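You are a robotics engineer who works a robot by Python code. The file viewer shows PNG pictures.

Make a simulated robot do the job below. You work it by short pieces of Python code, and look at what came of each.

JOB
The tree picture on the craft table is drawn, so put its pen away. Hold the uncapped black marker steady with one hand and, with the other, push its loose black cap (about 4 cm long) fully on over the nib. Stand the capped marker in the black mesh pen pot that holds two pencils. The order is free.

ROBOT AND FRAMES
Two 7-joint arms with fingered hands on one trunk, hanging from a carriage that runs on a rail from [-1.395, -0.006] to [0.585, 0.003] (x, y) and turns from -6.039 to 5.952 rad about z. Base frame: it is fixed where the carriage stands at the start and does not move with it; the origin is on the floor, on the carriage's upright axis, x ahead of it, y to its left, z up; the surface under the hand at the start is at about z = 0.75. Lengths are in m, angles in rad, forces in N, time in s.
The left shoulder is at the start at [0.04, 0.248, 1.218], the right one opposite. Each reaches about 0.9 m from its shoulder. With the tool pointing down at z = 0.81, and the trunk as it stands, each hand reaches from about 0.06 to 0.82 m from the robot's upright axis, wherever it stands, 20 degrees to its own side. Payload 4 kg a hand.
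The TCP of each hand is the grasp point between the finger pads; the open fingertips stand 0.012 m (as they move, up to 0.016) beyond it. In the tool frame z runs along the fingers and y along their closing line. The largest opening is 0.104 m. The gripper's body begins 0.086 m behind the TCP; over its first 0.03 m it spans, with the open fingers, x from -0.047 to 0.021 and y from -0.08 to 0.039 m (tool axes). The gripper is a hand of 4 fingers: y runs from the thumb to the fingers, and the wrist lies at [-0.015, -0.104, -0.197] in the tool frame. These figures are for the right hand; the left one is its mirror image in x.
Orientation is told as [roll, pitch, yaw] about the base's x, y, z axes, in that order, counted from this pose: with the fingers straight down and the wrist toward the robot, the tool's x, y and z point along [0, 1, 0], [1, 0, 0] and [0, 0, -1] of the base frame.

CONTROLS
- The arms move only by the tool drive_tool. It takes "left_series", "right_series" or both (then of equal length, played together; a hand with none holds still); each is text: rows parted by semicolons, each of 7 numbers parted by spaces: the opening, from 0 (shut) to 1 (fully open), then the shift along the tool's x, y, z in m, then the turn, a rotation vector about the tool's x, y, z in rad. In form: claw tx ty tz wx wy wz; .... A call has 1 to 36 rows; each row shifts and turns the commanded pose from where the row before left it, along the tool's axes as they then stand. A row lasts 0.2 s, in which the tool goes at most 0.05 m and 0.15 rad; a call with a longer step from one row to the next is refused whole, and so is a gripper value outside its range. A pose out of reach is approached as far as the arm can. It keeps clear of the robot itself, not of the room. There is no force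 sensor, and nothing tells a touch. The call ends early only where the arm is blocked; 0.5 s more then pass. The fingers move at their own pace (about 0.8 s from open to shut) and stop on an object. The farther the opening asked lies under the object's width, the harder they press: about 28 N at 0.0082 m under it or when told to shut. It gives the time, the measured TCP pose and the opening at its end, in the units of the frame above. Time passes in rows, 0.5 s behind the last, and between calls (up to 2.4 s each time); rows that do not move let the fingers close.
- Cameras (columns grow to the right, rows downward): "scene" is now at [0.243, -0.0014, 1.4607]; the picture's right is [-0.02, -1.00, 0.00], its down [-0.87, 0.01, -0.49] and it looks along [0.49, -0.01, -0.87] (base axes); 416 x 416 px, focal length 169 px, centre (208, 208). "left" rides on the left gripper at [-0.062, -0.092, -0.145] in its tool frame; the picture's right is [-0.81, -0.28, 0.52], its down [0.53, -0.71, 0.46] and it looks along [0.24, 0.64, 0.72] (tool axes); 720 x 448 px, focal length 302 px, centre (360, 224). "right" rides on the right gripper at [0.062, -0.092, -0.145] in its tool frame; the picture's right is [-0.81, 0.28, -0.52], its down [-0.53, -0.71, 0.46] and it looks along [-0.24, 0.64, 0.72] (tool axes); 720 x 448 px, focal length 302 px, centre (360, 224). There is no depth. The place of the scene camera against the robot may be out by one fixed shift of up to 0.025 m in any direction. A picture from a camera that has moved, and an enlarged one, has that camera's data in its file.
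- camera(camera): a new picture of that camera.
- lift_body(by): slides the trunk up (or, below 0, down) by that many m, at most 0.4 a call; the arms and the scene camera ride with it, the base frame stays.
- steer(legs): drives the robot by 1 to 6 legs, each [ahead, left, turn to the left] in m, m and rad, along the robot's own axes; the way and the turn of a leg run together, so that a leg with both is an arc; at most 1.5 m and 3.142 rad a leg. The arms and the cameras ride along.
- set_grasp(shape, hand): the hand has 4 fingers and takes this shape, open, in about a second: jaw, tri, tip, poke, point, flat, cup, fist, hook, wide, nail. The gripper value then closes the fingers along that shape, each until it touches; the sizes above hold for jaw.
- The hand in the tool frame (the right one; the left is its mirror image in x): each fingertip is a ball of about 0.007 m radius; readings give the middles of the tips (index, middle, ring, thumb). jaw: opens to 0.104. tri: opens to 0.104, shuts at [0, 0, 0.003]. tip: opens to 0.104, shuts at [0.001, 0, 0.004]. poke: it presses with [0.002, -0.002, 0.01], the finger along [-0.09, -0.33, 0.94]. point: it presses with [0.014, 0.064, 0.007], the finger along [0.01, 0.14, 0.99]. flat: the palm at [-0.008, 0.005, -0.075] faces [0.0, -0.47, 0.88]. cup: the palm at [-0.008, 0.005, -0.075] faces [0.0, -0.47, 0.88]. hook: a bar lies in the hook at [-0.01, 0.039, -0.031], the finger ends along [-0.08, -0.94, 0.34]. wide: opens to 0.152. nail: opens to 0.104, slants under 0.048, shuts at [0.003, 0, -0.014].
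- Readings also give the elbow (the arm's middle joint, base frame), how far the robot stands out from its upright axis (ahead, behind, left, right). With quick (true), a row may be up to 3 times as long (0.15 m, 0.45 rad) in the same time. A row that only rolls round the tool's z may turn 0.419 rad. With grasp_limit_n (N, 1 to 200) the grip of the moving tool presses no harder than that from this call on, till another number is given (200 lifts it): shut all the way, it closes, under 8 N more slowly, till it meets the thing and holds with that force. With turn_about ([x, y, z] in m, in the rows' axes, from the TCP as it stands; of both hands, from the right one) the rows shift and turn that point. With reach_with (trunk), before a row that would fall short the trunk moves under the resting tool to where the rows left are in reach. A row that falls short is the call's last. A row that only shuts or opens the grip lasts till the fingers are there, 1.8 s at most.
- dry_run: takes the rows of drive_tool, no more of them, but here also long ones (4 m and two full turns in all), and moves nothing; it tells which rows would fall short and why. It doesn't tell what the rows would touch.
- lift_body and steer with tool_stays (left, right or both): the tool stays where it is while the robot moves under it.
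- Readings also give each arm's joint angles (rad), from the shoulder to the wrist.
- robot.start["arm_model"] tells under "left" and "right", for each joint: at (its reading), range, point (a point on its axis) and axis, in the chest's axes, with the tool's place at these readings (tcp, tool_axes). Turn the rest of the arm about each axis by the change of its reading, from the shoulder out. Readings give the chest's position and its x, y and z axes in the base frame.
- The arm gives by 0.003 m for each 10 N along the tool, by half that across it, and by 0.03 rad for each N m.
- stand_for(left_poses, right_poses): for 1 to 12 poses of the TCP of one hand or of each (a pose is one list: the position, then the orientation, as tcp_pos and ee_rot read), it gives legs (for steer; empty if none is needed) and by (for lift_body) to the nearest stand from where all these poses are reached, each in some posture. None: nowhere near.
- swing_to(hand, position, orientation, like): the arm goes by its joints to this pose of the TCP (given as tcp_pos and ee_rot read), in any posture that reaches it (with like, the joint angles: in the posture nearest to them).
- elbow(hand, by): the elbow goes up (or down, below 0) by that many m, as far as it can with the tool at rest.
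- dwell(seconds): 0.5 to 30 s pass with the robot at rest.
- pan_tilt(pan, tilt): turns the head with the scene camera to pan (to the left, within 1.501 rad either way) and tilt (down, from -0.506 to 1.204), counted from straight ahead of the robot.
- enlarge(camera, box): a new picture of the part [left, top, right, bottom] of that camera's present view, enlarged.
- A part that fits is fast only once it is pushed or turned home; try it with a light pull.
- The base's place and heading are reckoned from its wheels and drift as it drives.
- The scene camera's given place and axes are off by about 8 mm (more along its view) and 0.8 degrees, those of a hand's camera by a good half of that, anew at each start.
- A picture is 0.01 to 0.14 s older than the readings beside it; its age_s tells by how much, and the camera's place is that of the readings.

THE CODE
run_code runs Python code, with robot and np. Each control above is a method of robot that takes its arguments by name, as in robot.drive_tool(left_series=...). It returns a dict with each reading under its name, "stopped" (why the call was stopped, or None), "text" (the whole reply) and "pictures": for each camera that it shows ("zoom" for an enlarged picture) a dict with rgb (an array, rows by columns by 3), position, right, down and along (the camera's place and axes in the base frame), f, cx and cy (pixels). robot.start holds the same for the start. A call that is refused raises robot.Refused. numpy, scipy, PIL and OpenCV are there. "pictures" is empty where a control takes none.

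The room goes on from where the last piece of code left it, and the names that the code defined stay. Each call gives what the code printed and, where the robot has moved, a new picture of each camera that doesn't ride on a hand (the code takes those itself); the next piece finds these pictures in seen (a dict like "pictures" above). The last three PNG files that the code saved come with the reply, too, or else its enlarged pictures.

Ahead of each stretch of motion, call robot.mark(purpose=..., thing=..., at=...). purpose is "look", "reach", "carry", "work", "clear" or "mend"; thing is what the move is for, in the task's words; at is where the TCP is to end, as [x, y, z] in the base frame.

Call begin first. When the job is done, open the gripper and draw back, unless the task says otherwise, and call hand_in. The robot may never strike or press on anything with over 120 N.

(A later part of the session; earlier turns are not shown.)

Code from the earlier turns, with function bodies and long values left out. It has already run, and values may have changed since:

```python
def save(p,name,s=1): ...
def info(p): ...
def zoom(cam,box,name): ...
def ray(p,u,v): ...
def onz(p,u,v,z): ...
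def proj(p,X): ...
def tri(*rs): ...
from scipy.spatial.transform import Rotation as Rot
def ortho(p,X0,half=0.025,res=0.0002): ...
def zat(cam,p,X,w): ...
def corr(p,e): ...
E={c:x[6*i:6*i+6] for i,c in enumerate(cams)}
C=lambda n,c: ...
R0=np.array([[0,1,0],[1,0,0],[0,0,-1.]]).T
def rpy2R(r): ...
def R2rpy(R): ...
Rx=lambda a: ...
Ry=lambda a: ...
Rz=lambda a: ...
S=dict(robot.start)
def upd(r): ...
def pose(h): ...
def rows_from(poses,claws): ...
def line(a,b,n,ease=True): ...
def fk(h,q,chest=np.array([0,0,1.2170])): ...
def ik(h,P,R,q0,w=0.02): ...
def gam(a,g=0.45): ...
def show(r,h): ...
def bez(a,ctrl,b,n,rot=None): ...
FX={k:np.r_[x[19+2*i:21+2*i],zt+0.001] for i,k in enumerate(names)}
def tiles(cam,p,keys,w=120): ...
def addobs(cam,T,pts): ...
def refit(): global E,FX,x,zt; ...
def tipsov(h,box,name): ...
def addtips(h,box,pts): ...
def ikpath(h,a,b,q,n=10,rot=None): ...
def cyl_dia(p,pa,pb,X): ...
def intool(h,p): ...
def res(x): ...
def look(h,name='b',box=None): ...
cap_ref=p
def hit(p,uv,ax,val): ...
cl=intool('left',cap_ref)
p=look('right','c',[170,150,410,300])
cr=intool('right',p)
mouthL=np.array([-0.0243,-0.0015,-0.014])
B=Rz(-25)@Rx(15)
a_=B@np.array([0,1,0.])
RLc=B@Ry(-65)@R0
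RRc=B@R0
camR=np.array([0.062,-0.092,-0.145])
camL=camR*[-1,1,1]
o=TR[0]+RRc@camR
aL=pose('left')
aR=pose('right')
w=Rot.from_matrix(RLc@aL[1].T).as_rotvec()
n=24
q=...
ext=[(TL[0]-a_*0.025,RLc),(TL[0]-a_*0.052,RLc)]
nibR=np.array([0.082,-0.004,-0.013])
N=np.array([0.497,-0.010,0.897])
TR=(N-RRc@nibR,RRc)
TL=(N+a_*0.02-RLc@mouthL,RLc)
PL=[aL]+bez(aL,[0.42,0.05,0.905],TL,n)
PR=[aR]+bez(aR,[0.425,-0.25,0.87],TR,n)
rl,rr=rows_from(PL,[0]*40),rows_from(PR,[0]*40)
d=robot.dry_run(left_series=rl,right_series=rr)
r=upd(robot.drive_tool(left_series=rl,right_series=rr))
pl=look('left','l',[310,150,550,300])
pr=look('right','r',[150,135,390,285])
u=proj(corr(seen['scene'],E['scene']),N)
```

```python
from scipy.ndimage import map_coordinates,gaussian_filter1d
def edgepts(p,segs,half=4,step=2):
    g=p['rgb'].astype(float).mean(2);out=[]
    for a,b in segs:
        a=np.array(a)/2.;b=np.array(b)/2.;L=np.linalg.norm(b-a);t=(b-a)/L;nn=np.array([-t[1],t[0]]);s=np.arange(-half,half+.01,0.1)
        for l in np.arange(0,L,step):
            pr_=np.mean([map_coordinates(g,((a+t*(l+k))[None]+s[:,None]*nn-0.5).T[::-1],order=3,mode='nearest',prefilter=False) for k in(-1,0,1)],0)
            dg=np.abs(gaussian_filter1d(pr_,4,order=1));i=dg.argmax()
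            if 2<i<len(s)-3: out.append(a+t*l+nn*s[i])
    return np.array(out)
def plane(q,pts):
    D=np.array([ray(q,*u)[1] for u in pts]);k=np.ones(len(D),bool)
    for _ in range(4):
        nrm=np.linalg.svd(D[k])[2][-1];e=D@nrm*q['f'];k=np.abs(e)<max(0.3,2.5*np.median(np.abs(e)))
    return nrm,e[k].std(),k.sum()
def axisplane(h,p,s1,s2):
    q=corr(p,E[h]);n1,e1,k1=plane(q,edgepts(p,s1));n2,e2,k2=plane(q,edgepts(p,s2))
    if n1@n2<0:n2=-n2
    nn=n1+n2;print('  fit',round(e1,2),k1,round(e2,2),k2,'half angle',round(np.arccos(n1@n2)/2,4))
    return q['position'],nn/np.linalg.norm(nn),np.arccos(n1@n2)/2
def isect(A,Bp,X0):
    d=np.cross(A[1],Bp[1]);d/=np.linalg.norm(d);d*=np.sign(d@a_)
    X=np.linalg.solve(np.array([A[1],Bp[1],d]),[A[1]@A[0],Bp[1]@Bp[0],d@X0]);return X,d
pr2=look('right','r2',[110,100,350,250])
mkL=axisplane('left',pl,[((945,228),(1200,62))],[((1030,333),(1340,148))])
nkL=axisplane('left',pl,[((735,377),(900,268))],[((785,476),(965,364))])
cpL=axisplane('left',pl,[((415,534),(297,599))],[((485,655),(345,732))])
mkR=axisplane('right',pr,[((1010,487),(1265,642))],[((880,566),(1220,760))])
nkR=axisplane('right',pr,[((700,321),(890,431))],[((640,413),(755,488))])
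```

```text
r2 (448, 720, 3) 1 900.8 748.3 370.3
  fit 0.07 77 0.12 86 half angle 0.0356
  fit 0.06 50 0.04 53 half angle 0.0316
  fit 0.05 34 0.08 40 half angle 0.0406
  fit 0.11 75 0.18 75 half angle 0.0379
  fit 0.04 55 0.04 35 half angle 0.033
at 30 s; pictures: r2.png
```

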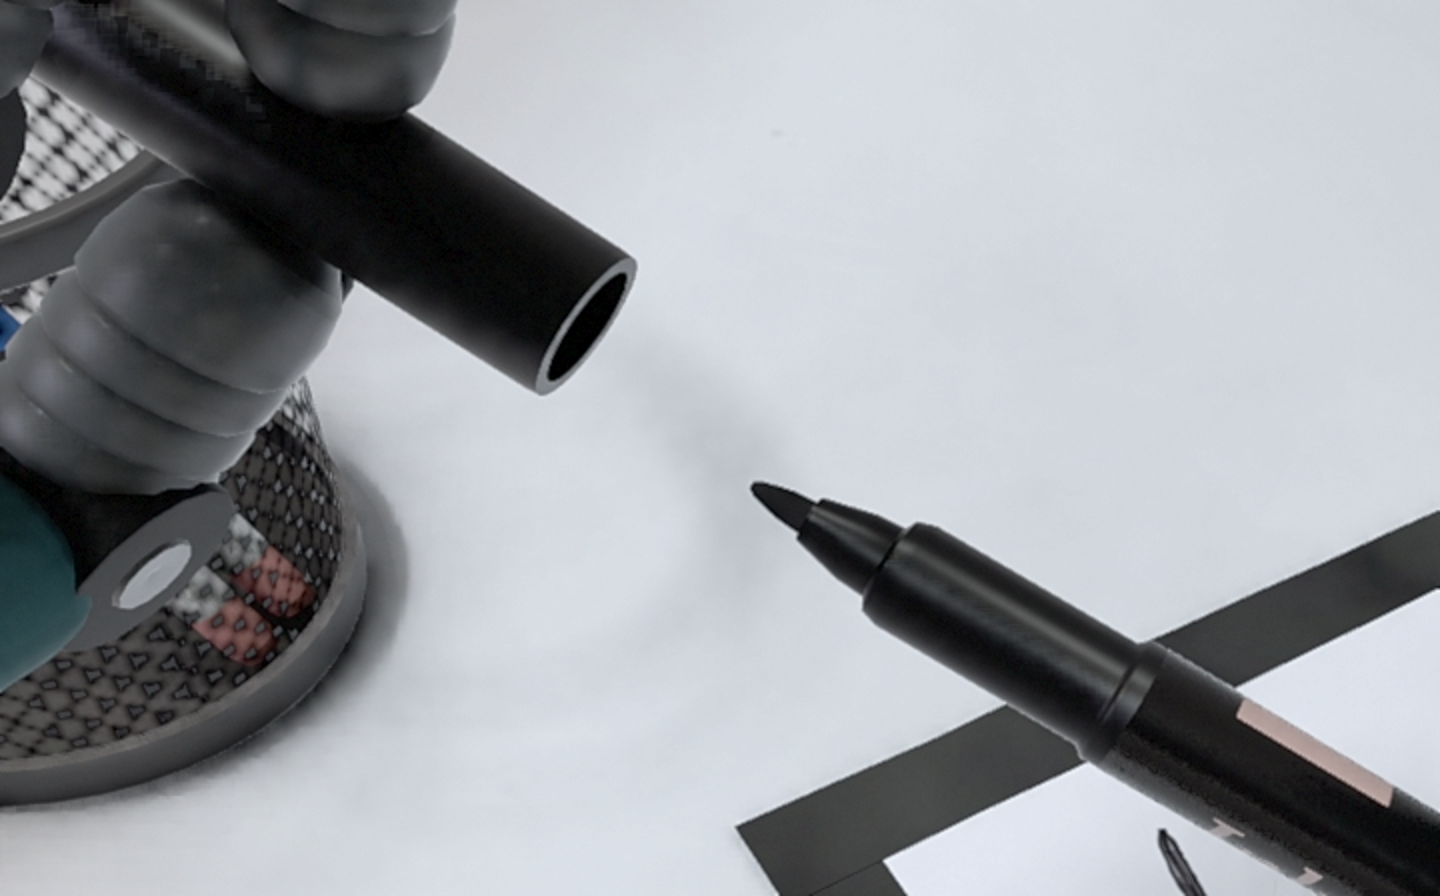

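```python
cpR=axisplane('right',pr2,[((420,120),(618,251))],[((365,286),(530,388))])
qL=corr(pl,E['left']);qR=corr(pr,E['right']);qR2=corr(pr2,E['right'])
Nw,e=tri(ray(qL,617/2,518/2),ray(qR,513/2,276/2));print('nib',Nw,e)
Mw,e=tri(ray(qL,459/2,589/2),ray(qR2,586/2,326/2));print('mouth',Mw,e)
Sw,e=tri(ray(qL,950/2,308/2),ray(qR,872/2,488/2));print('shoulder',Sw,e)
Fw,e=tri(ray(qL,738/2,438/2),ray(qR,650/2,356/2));print('neck front',Fw,e)
Xm,dm=isect(mkL,mkR,Nw);Xn,dn=isect(nkL,nkR,Nw);Xc,dc=isect(cpL,cpR,Mw)
print(Xm,dm);print(Xn,dn);print(Xc,dc);print('angle',np.degrees(np.arccos(dm@dc)),np.degrees(np.arccos(dn@dc)),np.degrees(np.arccos(dn@dm)))
v=Xc-Xm;print('gap',v@dm,'off',v-dm*(v@dm),'lens',(Nw-Fw)@dm,(Nw-Sw)@dm)
for nm,A,X,d in(('mkL',mkL,Xm,dm),('mkR',mkR,Xm,dm),('nkL',nkL,Xn,dn),('nkR',nkR,Xn,dn),('cpL',cpL,Xc,dc),('cpR',cpR,Xc,dc)):
    print(nm,2*np.sin(A[2])*np.linalg.norm(np.cross(X-A[0],d)))
for h,X,d in(('right',Xm,dm),('left',Xc,dc)):
    P_,R_=pose(h);print(h,R_.T@(X-P_),R_.T@d)
```

```text
fit 0.04 60 0.03 49 half angle 0.044
nib [ 0.4982 -0.0094  0.8941] [np.float64(0.0007142833553749657), np.float64(0.0007142833553748877)]
mouth [0.5072 0.0035 0.9007] [np.float64(0.0005051662762341528), np.float64(0.0005051662762341978)]
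shoulder [ 0.4852 -0.0392  0.8863] [np.float64(0.0008385461089969741), np.float64(0.0008385461089969418)]
neck front [ 0.4932 -0.0206  0.8914] [np.float64(0.0005760299524121772), np.float64(0.0005760299524120866)]
[ 0.4982 -0.0094  0.8942] [0.3908 0.8909 0.2313]
[ 0.4982 -0.0094  0.8941] [0.3904 0.8911 0.2315]
[0.5072 0.0034 0.9008] [0.3811 0.8781 0.2893]
angle 3.449102873293508 3.4333301454171337 0.030506198210897246
gap 0.016481552137096622 off [ 0.0025 -0.0018  0.0029] lens 0.012538151720709179 0.03350350073599353
mkL 0.011550353171524938
mkR 0.012054307683860255
nkL 0.010246135389103553
nkR 0.010513776293269612
cpL 0.013443238183760517
cpR 0.014145607294939157
right [ 0.0814 -0.0027 -0.0096] [ 0.9996 -0.0182  0.0234]
left [-0.0267 -0.0013 -0.0092] [ 0.9992  0.0206 -0.0356]
at 30 s; pictures: none, as the robot has not moved
```

```python
def align_move(Xc,dc,Xm,dm,gap,n=3,rotgain=1.0):
    a=pose('left');w=np.cross(dc,dm)*rotgain;Rr=Rot.from_rotvec(w).as_matrix()
    tgt=Xm+dm*gap;b=(tgt-Rr@(Xc-a[0]),Rr@a[1])
    return rows_from([a]+line(a,b,n),[0]*n),b
rows,b=align_move(Xc,dc,Xm,dm,0.003,4)
robot.mark(purpose='work',thing='black cap onto the marker',at=list(b[0]))
r=upd(robot.drive_tool(left_series=rows));show(r,'left');print(b[0],R2rpy(b[1]))
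pl=look('left','l',[310,150,550,300]);pr=look('right','r',[135,120,375,270])
```

```text
None 30.9 [0.5185, 0.0148, 0.8961] [0.447, -1.091, -0.842] 0.0075 [[-0.0028, 0.0099, -0.0135], [0.0091, -0.0035, -0.0577], [0.0248, -0.0049, -0.0645], [-0.003, -0.0137, -0.0153]] [-0.251, -0.023, -0.318, 1.869, 2.126, -0.229, -2.403]
[0.5188 0.0137 0.8975] [ 0.4512 -1.098  -0.845 ]
l (448, 720, 3) 1 900.8 150.9 221.0
r (448, 720, 3) 1 900.8 673.6 310.6
at 31 s; pictures: scene, l.png, r.png
```

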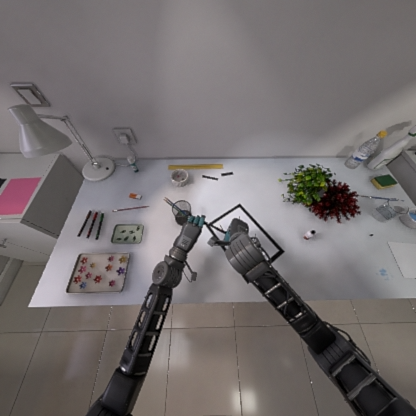

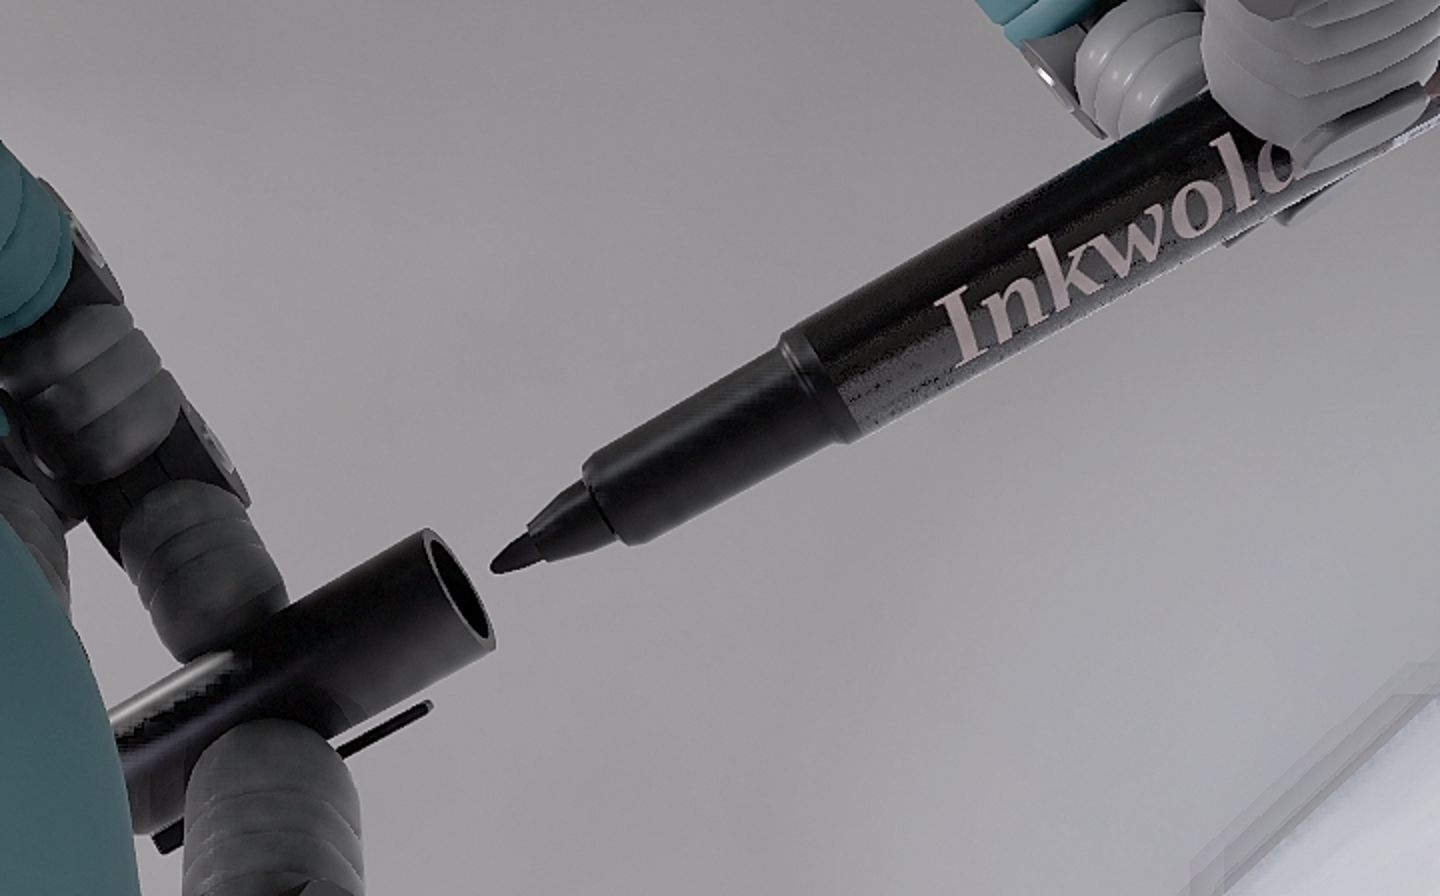

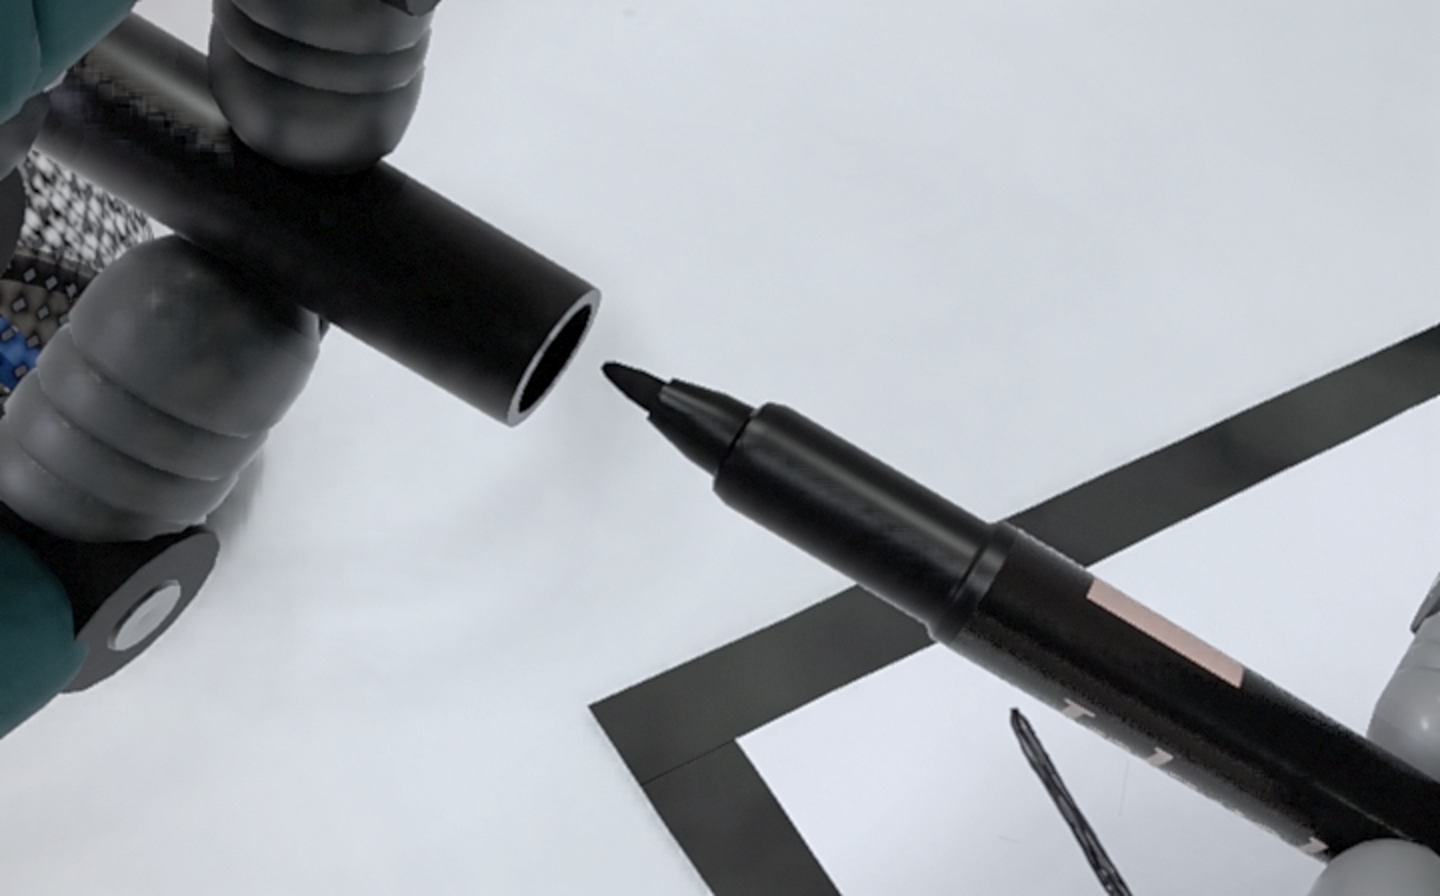

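```python
def report(mkL,mkR,cpL,cpR,Nw,Mw):
    Xm,dm=isect(mkL,mkR,Nw);Xc,dc=isect(cpL,cpR,Mw);v=Xc-Xm;off=v-dm*(v@dm);R_=pose('left')[1]
    print('angle',np.degrees(np.arccos(dm@dc)),'gap',v@dm,'off(world)',off,'off(tool)',R_.T@off,'|off|',np.linalg.norm(off),'tilt(tool)',R_.T@(dc-dm))
    return Xm,dm,Xc,dc
mkL=axisplane('left',pl,[((810,317),(1090,155))],[((875,432),(1200,250))])
cpL=axisplane('left',pl,[((415,534),(297,599))],[((485,655),(345,732))])
mkR=axisplane('right',pr,[((1100,576),(1355,731))],[((970,655),(1310,849))])
cpR=axisplane('right',pr,[((395,167),(585,281))],[((340,329),(500,421))])
qL=corr(pl,E['left']);qR=corr(pr,E['right'])
Nw,e=tri(ray(qL,491/2,570/2),ray(qR,603/2,365/2));Mw,e2=tri(ray(qL,459/2,589/2),ray(qR,553/2,357/2));print(e,e2)
Xm,dm,Xc,dc=report(mkL,mkR,cpL,cpR,Nw,Mw)
```

```text
fit 0.07 81 0.1 89 half angle 0.0345
  fit 0.05 34 0.1 40 half angle 0.0404
  fit 0.11 75 0.14 78 half angle 0.0376
  fit 0.04 56 0.04 47 half angle 0.0441
[np.float64(0.0007651074534308053), np.float64(0.0007651074534307615)] [np.float64(0.0006617575751574711), np.float64(0.0006617575751574666)]
angle 0.2538578362987894 gap 0.0033081226354997836 off(world) [-0.0014  0.0007 -0.0004] off(tool) [-0.     -0.001  -0.0013] |off| 0.0016363852281061468 tilt(tool) [0.0001 0.0017 0.0041]
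at 31 s; pictures: none, as the robot has not moved
```

```python
rows,b=align_move(Xc,dc,Xm,dm,-0.009,3,0.0)
r=upd(robot.drive_tool(left_series=rows));show(r,'left');print(b[0],R2rpy(b[1]))
pl=look('left','l',[310,150,550,300]);pr=look('right','r',[135,120,375,270])
```

```text
None 32.0 [0.5165, 0.0044, 0.8945] [0.449, -1.091, -0.844] 0.0075 [[-0.0028, 0.0099, -0.0135], [0.0091, -0.0035, -0.0577], [0.0248, -0.0049, -0.0645], [-0.003, -0.0137, -0.0153]] [-0.25, -0.024, -0.347, 1.857, 2.222, -0.211, -2.513]
[0.5151 0.0031 0.8937] [ 0.447 -1.091 -0.842]
l (448, 720, 3) 1 900.8 150.9 221.0
r (448, 720, 3) 1 900.8 673.6 310.6
at 32 s; pictures: scene, l.png, r.png
```

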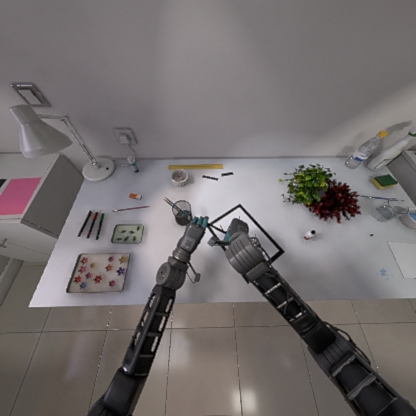

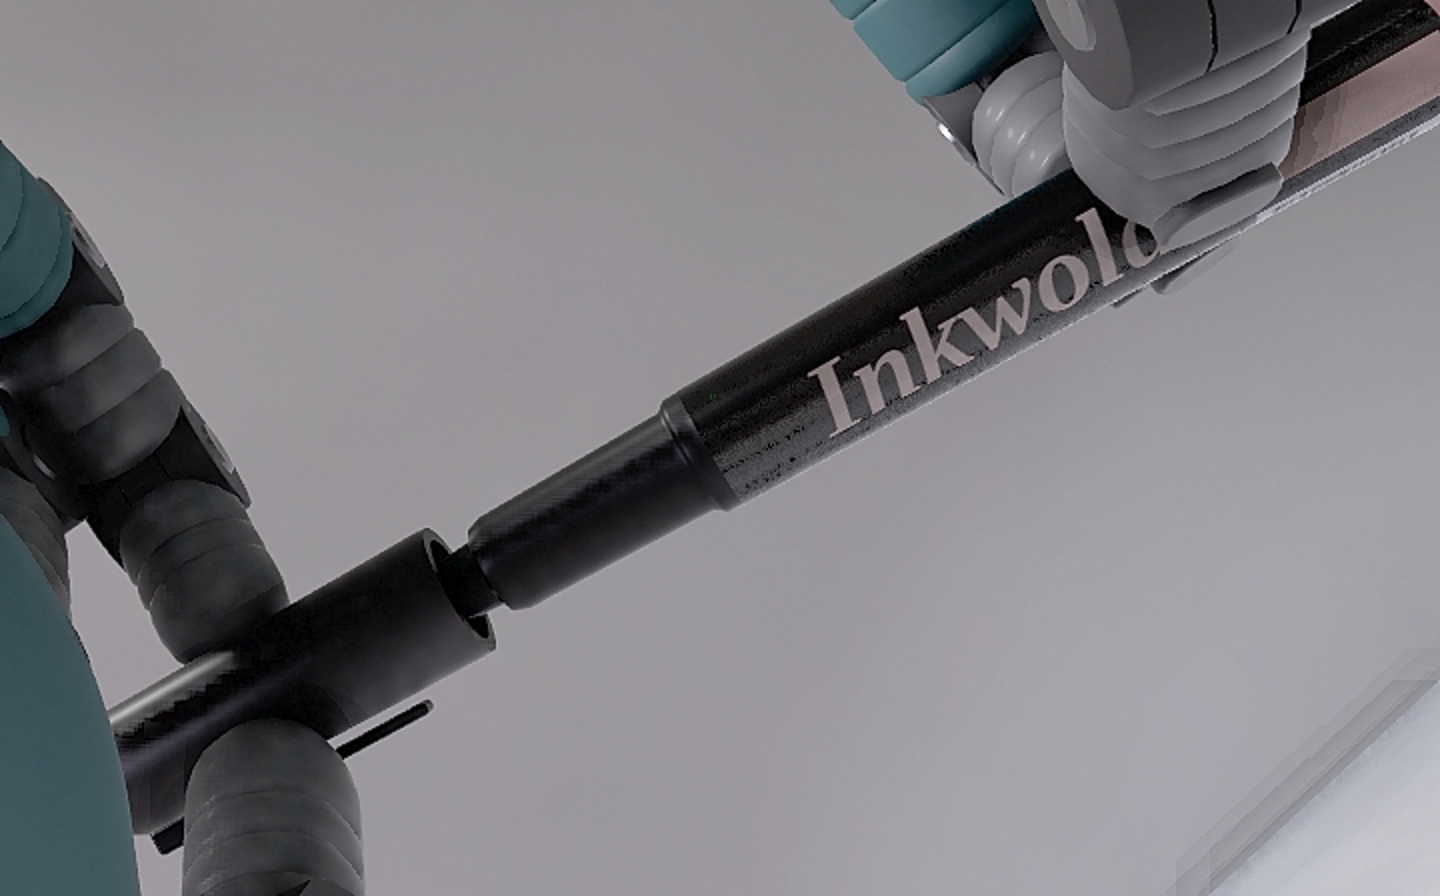

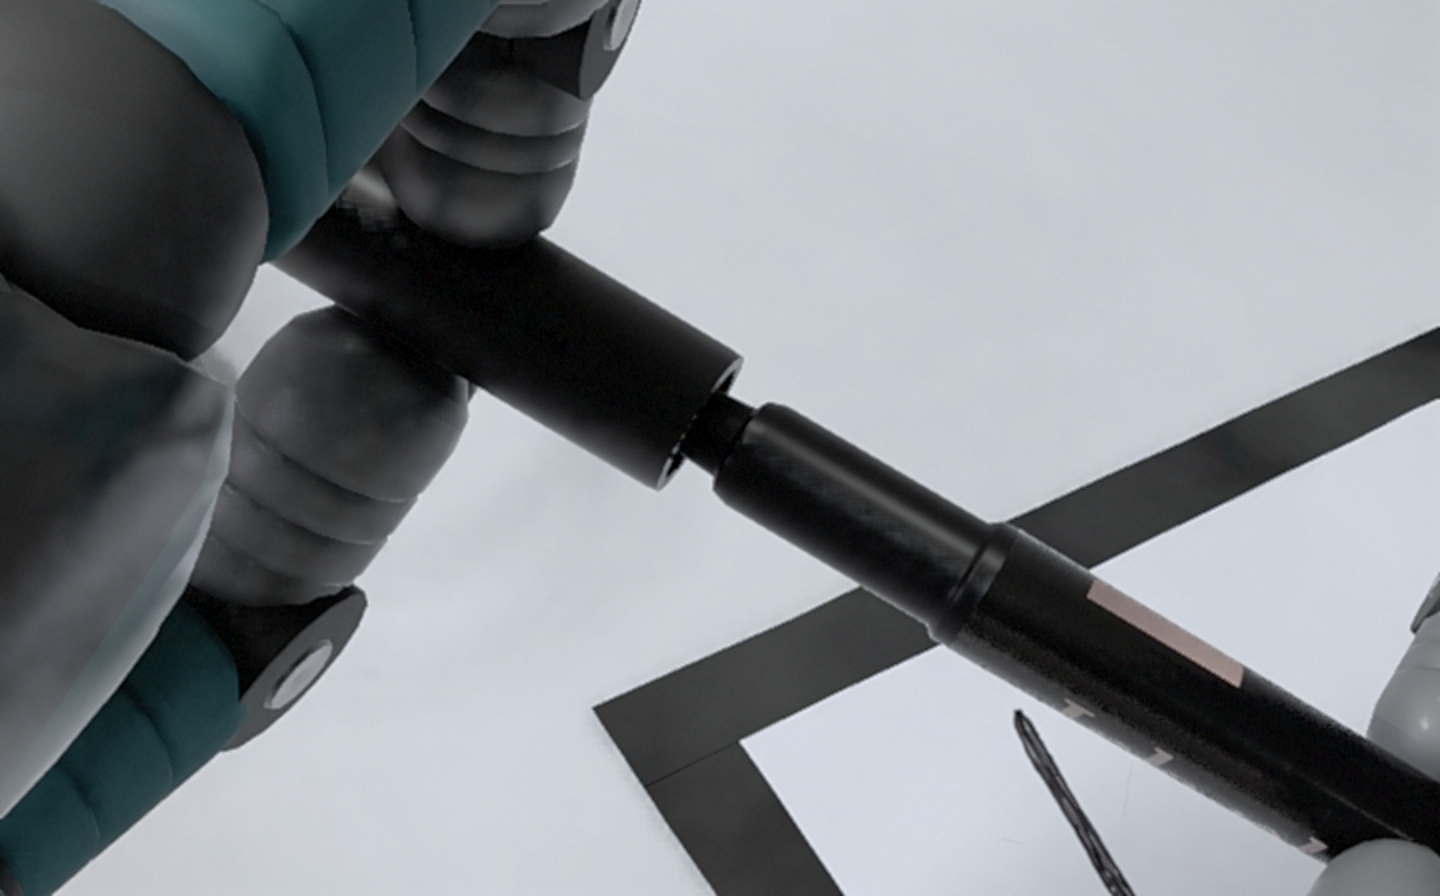

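```python
mkL=axisplane('left',pl,[((695,386),(990,215))],[((755,498),(1090,312))])
cpL=axisplane('left',pl,[((415,534),(297,599))],[((485,655),(345,732))])
mkR=axisplane('right',pr,[((1100,576),(1355,731))],[((970,655),(1310,849))])
cpR=axisplane('right',pr,[((552,240),(730,349))],[((485,390),(648,483))])
qL=corr(pl,E['left']);qR=corr(pr,E['right'])
Sw,e=tri(ray(qL,688/2,458/2),ray(qR,962/2,578/2));Mw,e2=tri(ray(qL,459/2,589/2),ray(qR,701/2,423/2));print(e,e2)
Xm,dm,Xc,dc=report(mkL,mkR,cpL,cpR,Sw,Mw)
```

```text
fit 0.06 86 0.11 94 half angle 0.0349
  fit 0.05 34 0.1 40 half angle 0.0402
  fit 0.08 75 0.12 88 half angle 0.0375
  fit 0.04 53 0.04 47 half angle 0.0432
[np.float64(0.0017680472792175712), np.float64(0.0017680472792175766)] [np.float64(0.0013815728776182183), np.float64(0.0013815728776182255)]
angle 0.22111720204332538 gap 0.02438412831506993 off(world) [-0.      0.     -0.0001] off(tool) [ 0.     -0.0001 -0.    ] |off| 0.0001071051974594251 tilt(tool) [0.0001 0.0024 0.003 ]
at 32 s; pictures: none, as the robot has not moved
```

```python
dpush=pose('left')[1].T@(-dm);print(dpush)
def push(steps,**k):
    return upd(robot.drive_tool(left_series='; '.join('0 %.5f %.5f %.5f 0 0 0'%tuple(dpush*s) for s in steps),**k))
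robot.mark(purpose='work',thing='black cap onto the marker',at=list(pose('left')[0]-dm*0.0245))
r=push([0.002,0.003,0.003,0.004,0.004,0.003]);show(r,'left');show(r,'right')
pl=look('left','l',[310,150,550,300]);pr=look('right','r',[170,150,410,300])
```

```text
[-0.9991 -0.0183  0.0371]
None 33.7 [0.5092, -0.0139, 0.8918] [0.449, -1.09, -0.847] 0.0075 [[-0.0028, 0.0099, -0.0135], [0.0091, -0.0035, -0.0577], [0.0248, -0.0049, -0.0645], [-0.003, -0.0137, -0.0153]] [-0.255, -0.038, -0.384, 1.84, 2.361, -0.201, -2.681]
None 33.7 [0.4689, -0.0784, 0.8627] [0.257, -0.008, -0.434] 0.0069 [[0.0031, 0.0082, -0.0132], [-0.0093, -0.0023, -0.0571], [-0.0252, -0.0052, -0.064], [0.0027, -0.0127, -0.0153]] [0.176, 0.302, -0.667, 2.135, -0.154, -1.597, 1.213]
l (448, 720, 3) 1 900.8 150.9 221.0
r (448, 720, 3) 1 900.8 569.1 221.0
at 34 s; pictures: scene, l.png, r.png
```

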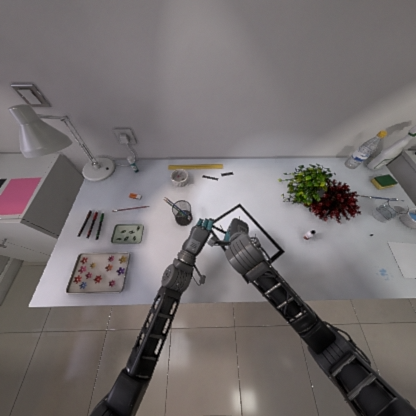

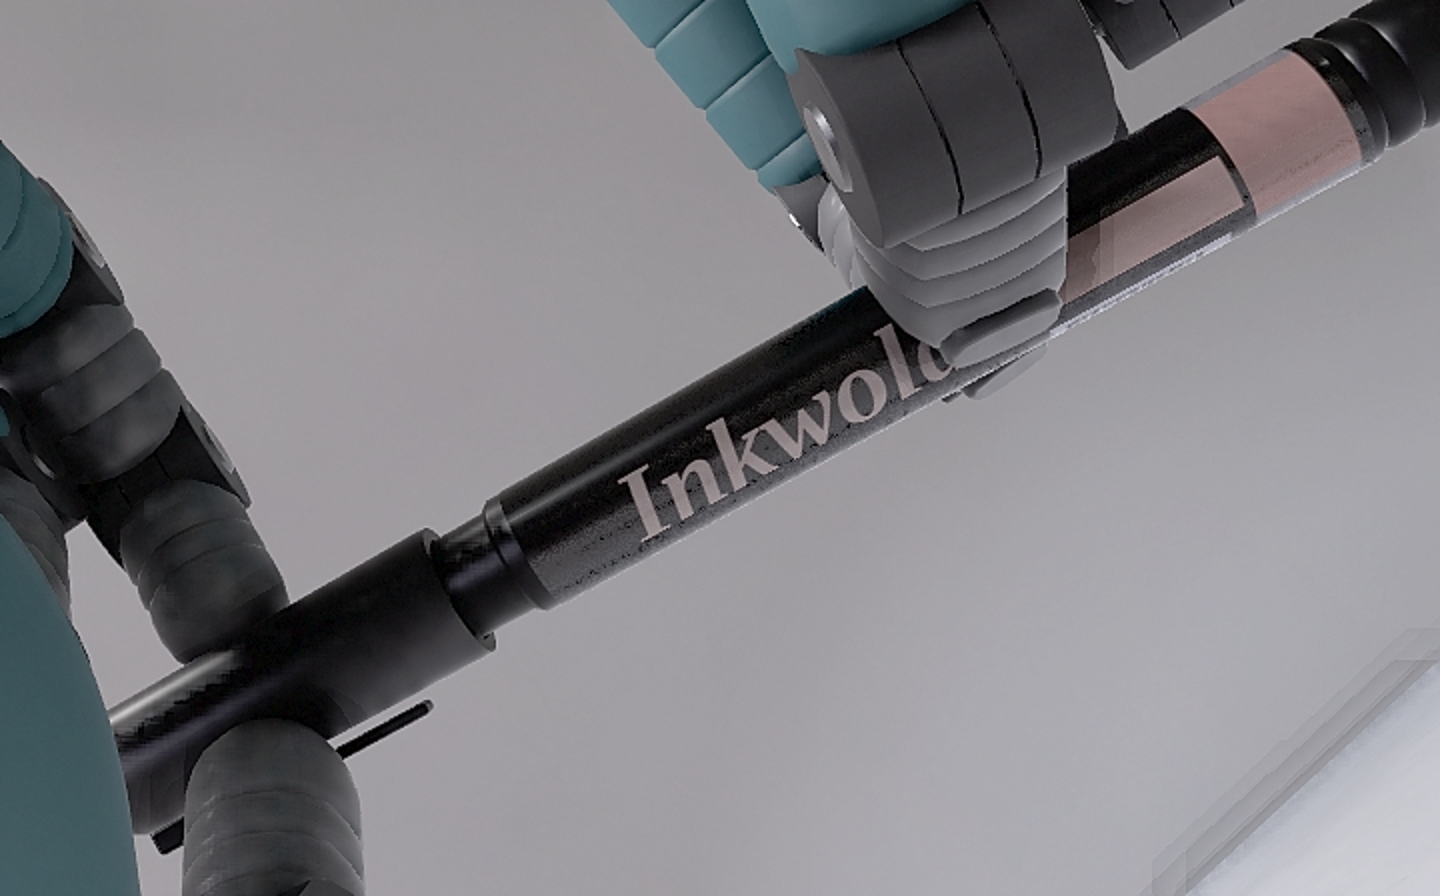

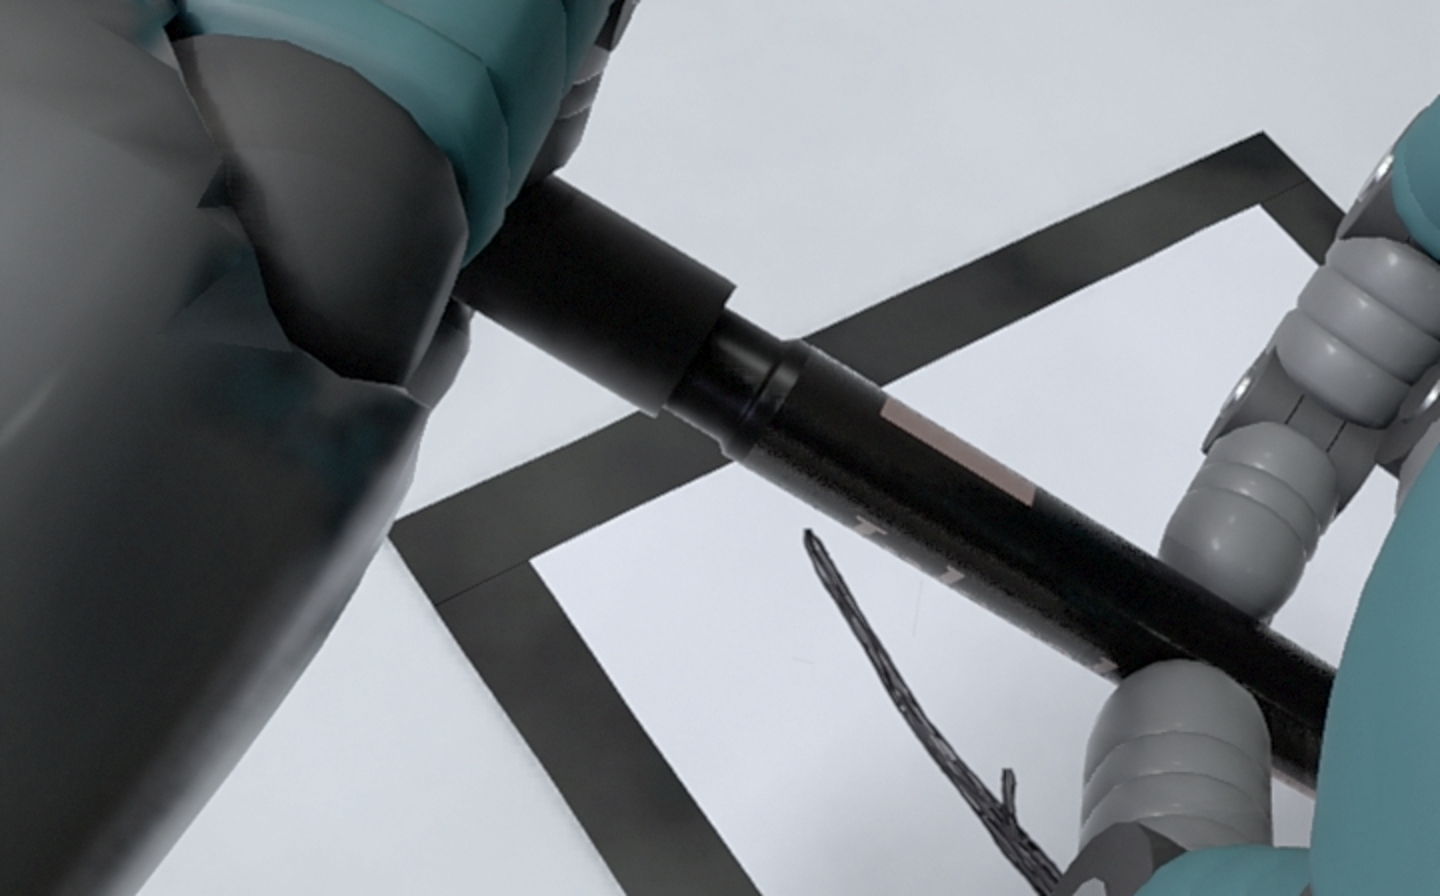

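```python
r=push([0.002,0.002,0.002,0.0015]);show(r,'left');show(r,'right')
pl=look('left','l',[310,150,550,300]);pr=look('right','r',[170,150,410,300])
```

```text
None 34.9 [0.5057, -0.0208, 0.8876] [0.448, -1.09, -0.843] 0.0074 [[-0.0028, 0.0099, -0.0135], [0.0091, -0.0035, -0.0577], [0.0248, -0.0049, -0.0645], [-0.0032, -0.0122, -0.0151]] [-0.255, -0.037, -0.405, 1.831, 2.468, -0.194, -2.793]
None 34.9 [0.4691, -0.0788, 0.8626] [0.257, -0.008, -0.434] 0.0069 [[0.003, 0.0098, -0.0131], [-0.0093, -0.0023, -0.0571], [-0.0252, -0.0052, -0.064], [0.0027, -0.0127, -0.0153]] [0.176, 0.304, -0.665, 2.133, -0.154, -1.595, 1.215]
l (448, 720, 3) 1 900.8 150.9 221.0
r (448, 720, 3) 1 900.8 569.1 221.0
at 35 s; pictures: scene, l.png, r.png
```

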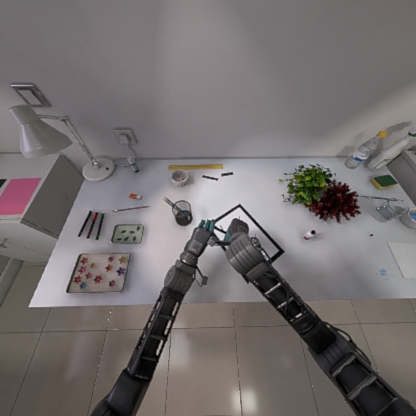

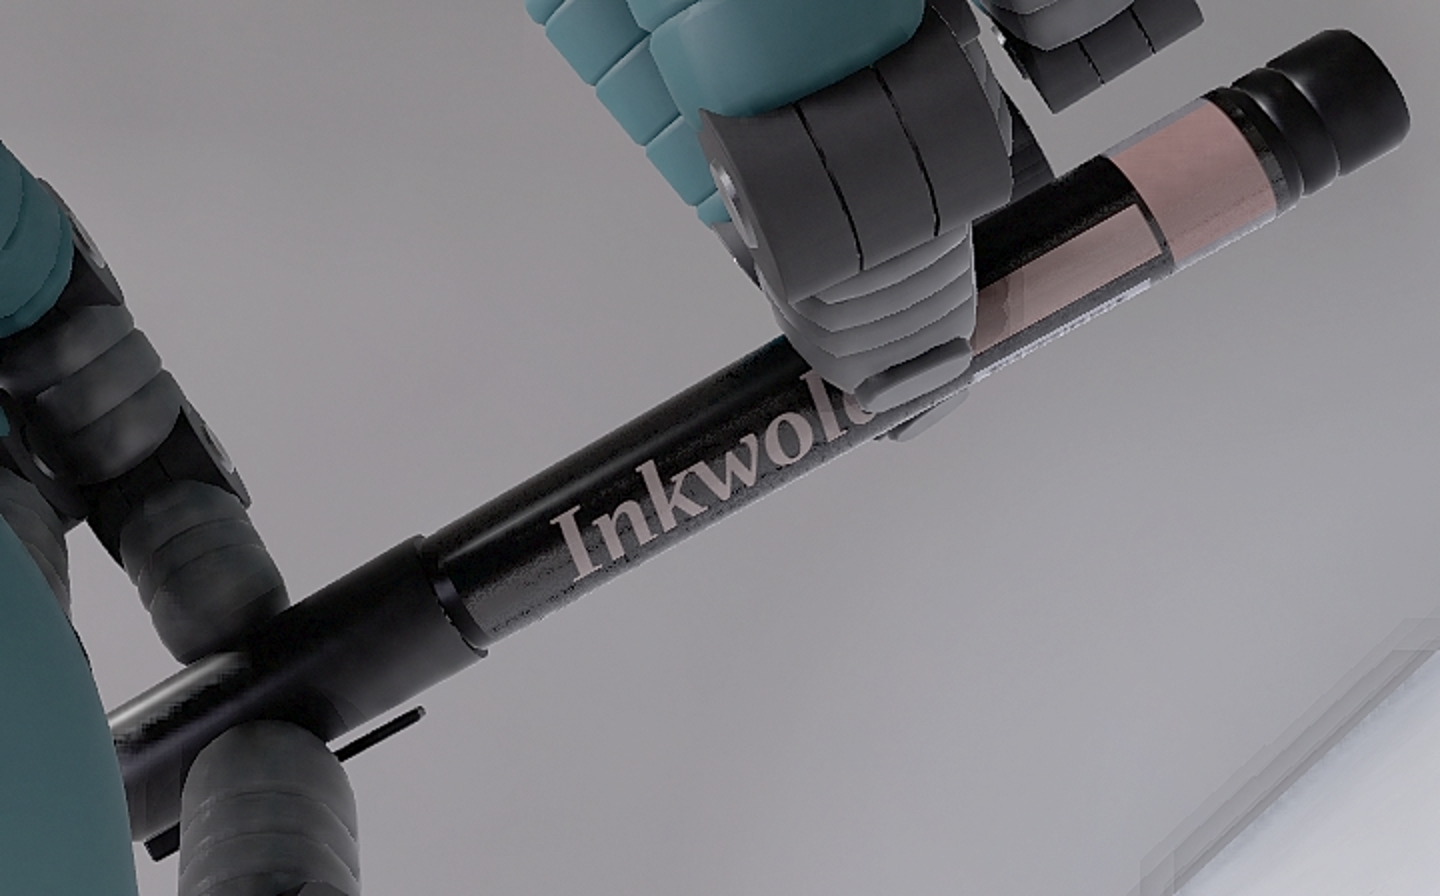

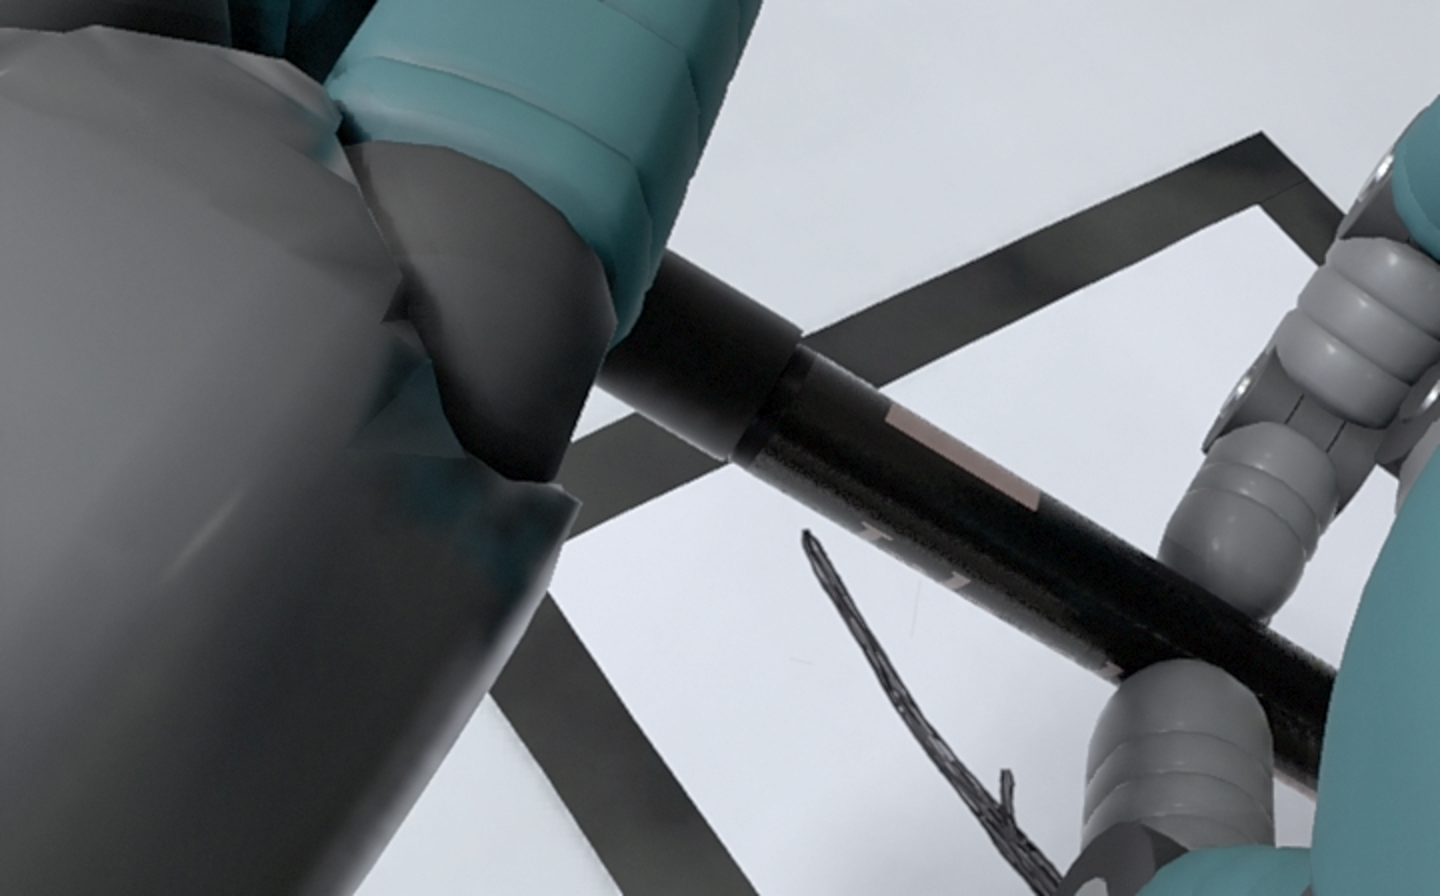

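```python
pj=look('left','l',[360,225,440,275]);pk=look('right','r',[260,192,340,242])
```

```text
l (448, 720, 3) 1 2702.5 1.6 -9.0
r (448, 720, 3) 1 2702.5 897.6 286.7
at 35 s; pictures: l.png, r.png
```

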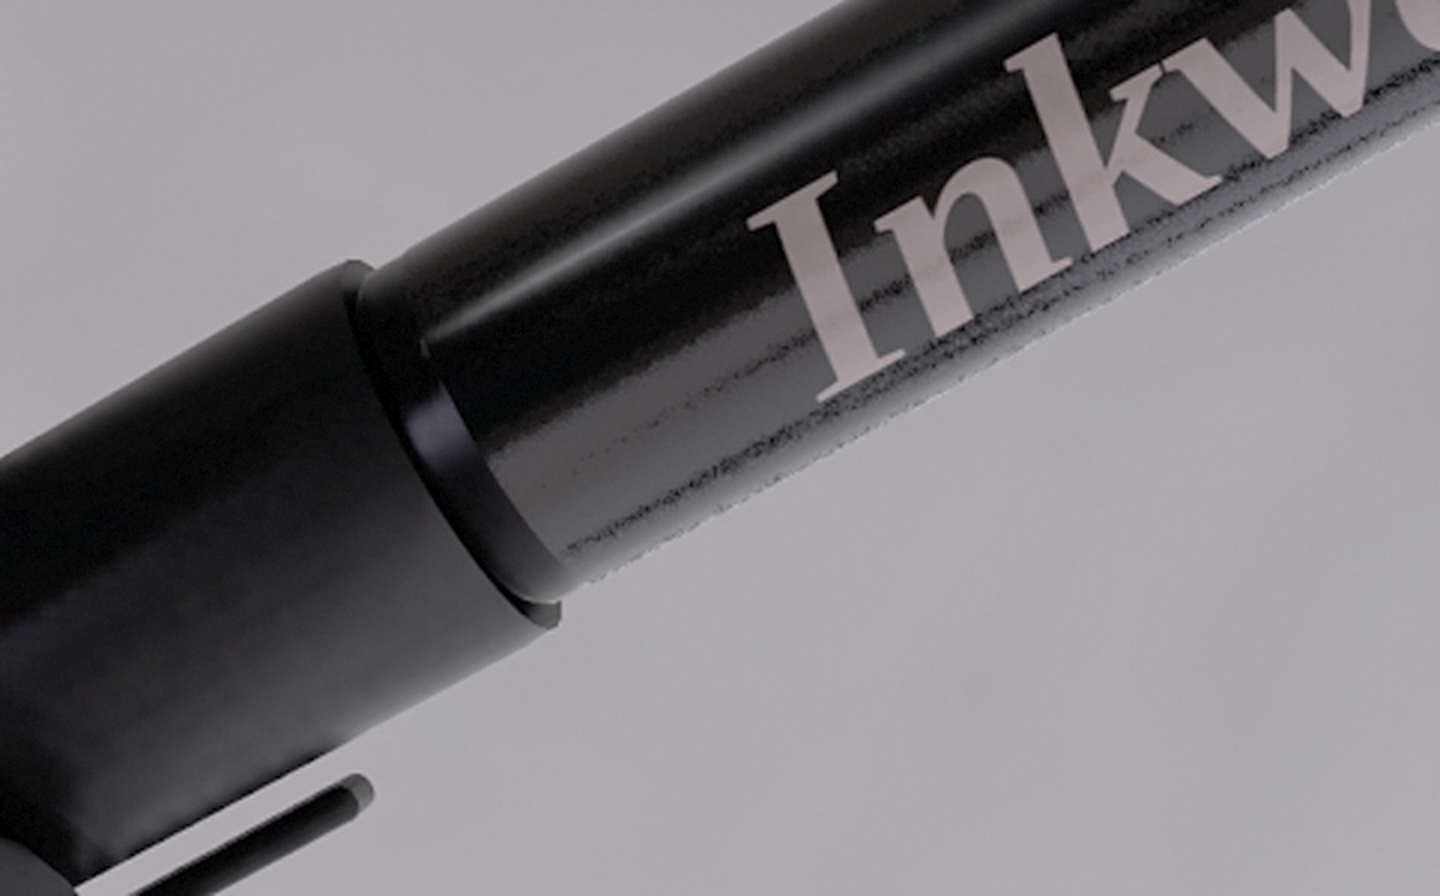

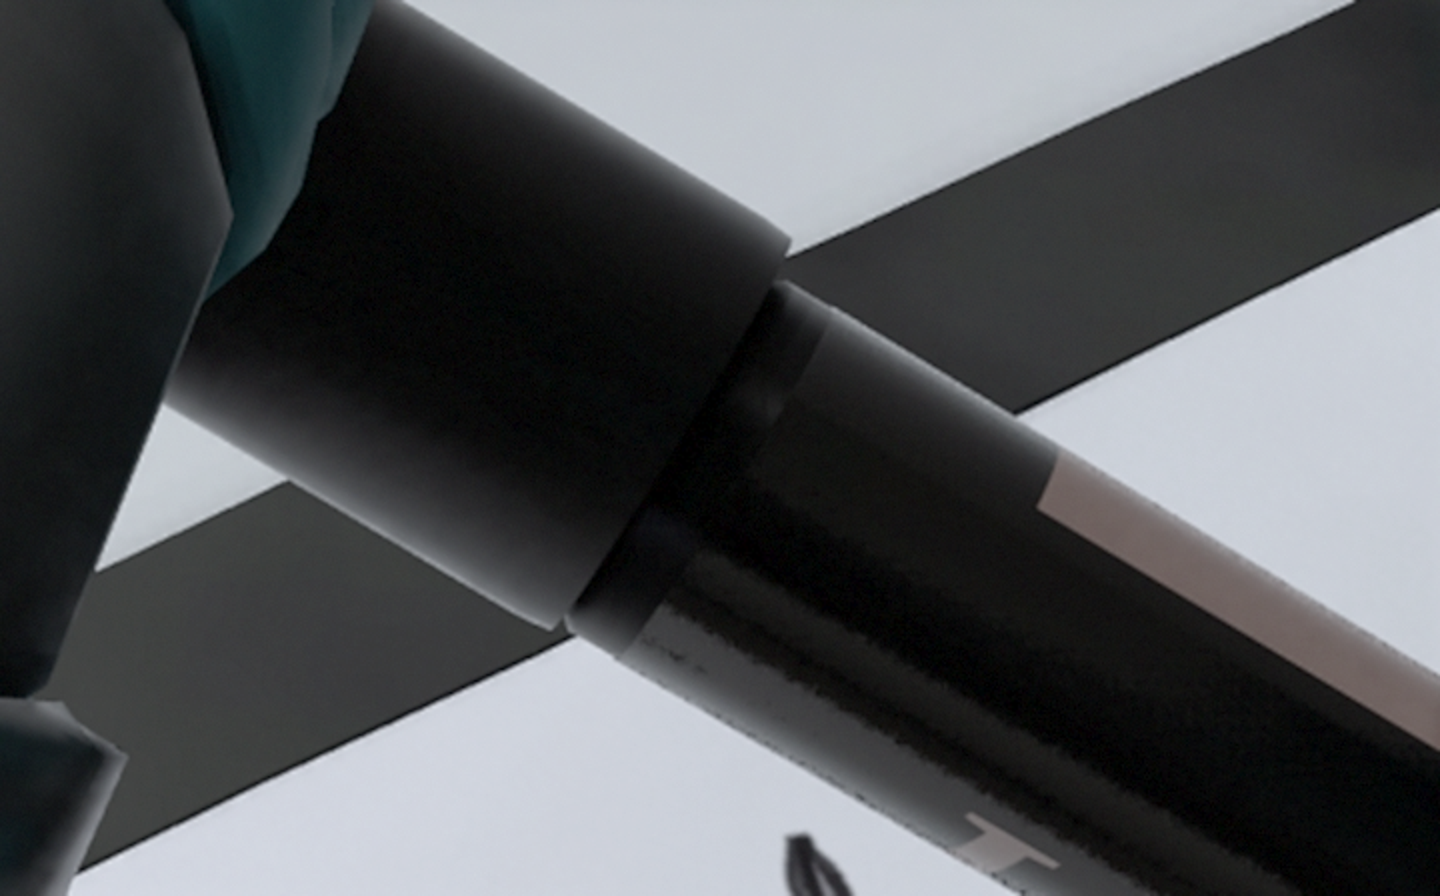

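```python
robot.mark(purpose='work',thing='black cap, light pull to test it',at=list(pose('left')[0]+dm*0.0035))
r=push([-0.0015,-0.002]);show(r,'left');show(r,'right')
pj2=look('left','l',[360,225,440,275]);pk2=look('right','r',[260,192,340,242])
```

```text
None 35.7 [0.5072, -0.0178, 0.8884] [0.449, -1.091, -0.847] 0.0074 [[-0.0041, 0.0101, -0.0142], [0.0091, -0.0035, -0.0577], [0.0248, -0.0049, -0.0645], [-0.0041, -0.0129, -0.015]] [-0.251, -0.028, -0.403, 1.833, 2.468, -0.192, -2.782]
None 35.7 [0.4692, -0.0783, 0.8629] [0.258, -0.008, -0.434] 0.0069 [[0.003, 0.0098, -0.0131], [-0.0093, -0.0023, -0.0571], [-0.0252, -0.0052, -0.064], [0.0027, -0.0127, -0.0153]] [0.176, 0.304, -0.667, 2.133, -0.154, -1.595, 1.215]
l (448, 720, 3) 1 2702.5 1.6 -9.0
r (448, 720, 3) 1 2702.5 897.6 286.7
at 36 s; pictures: scene, l.png, r.png
```

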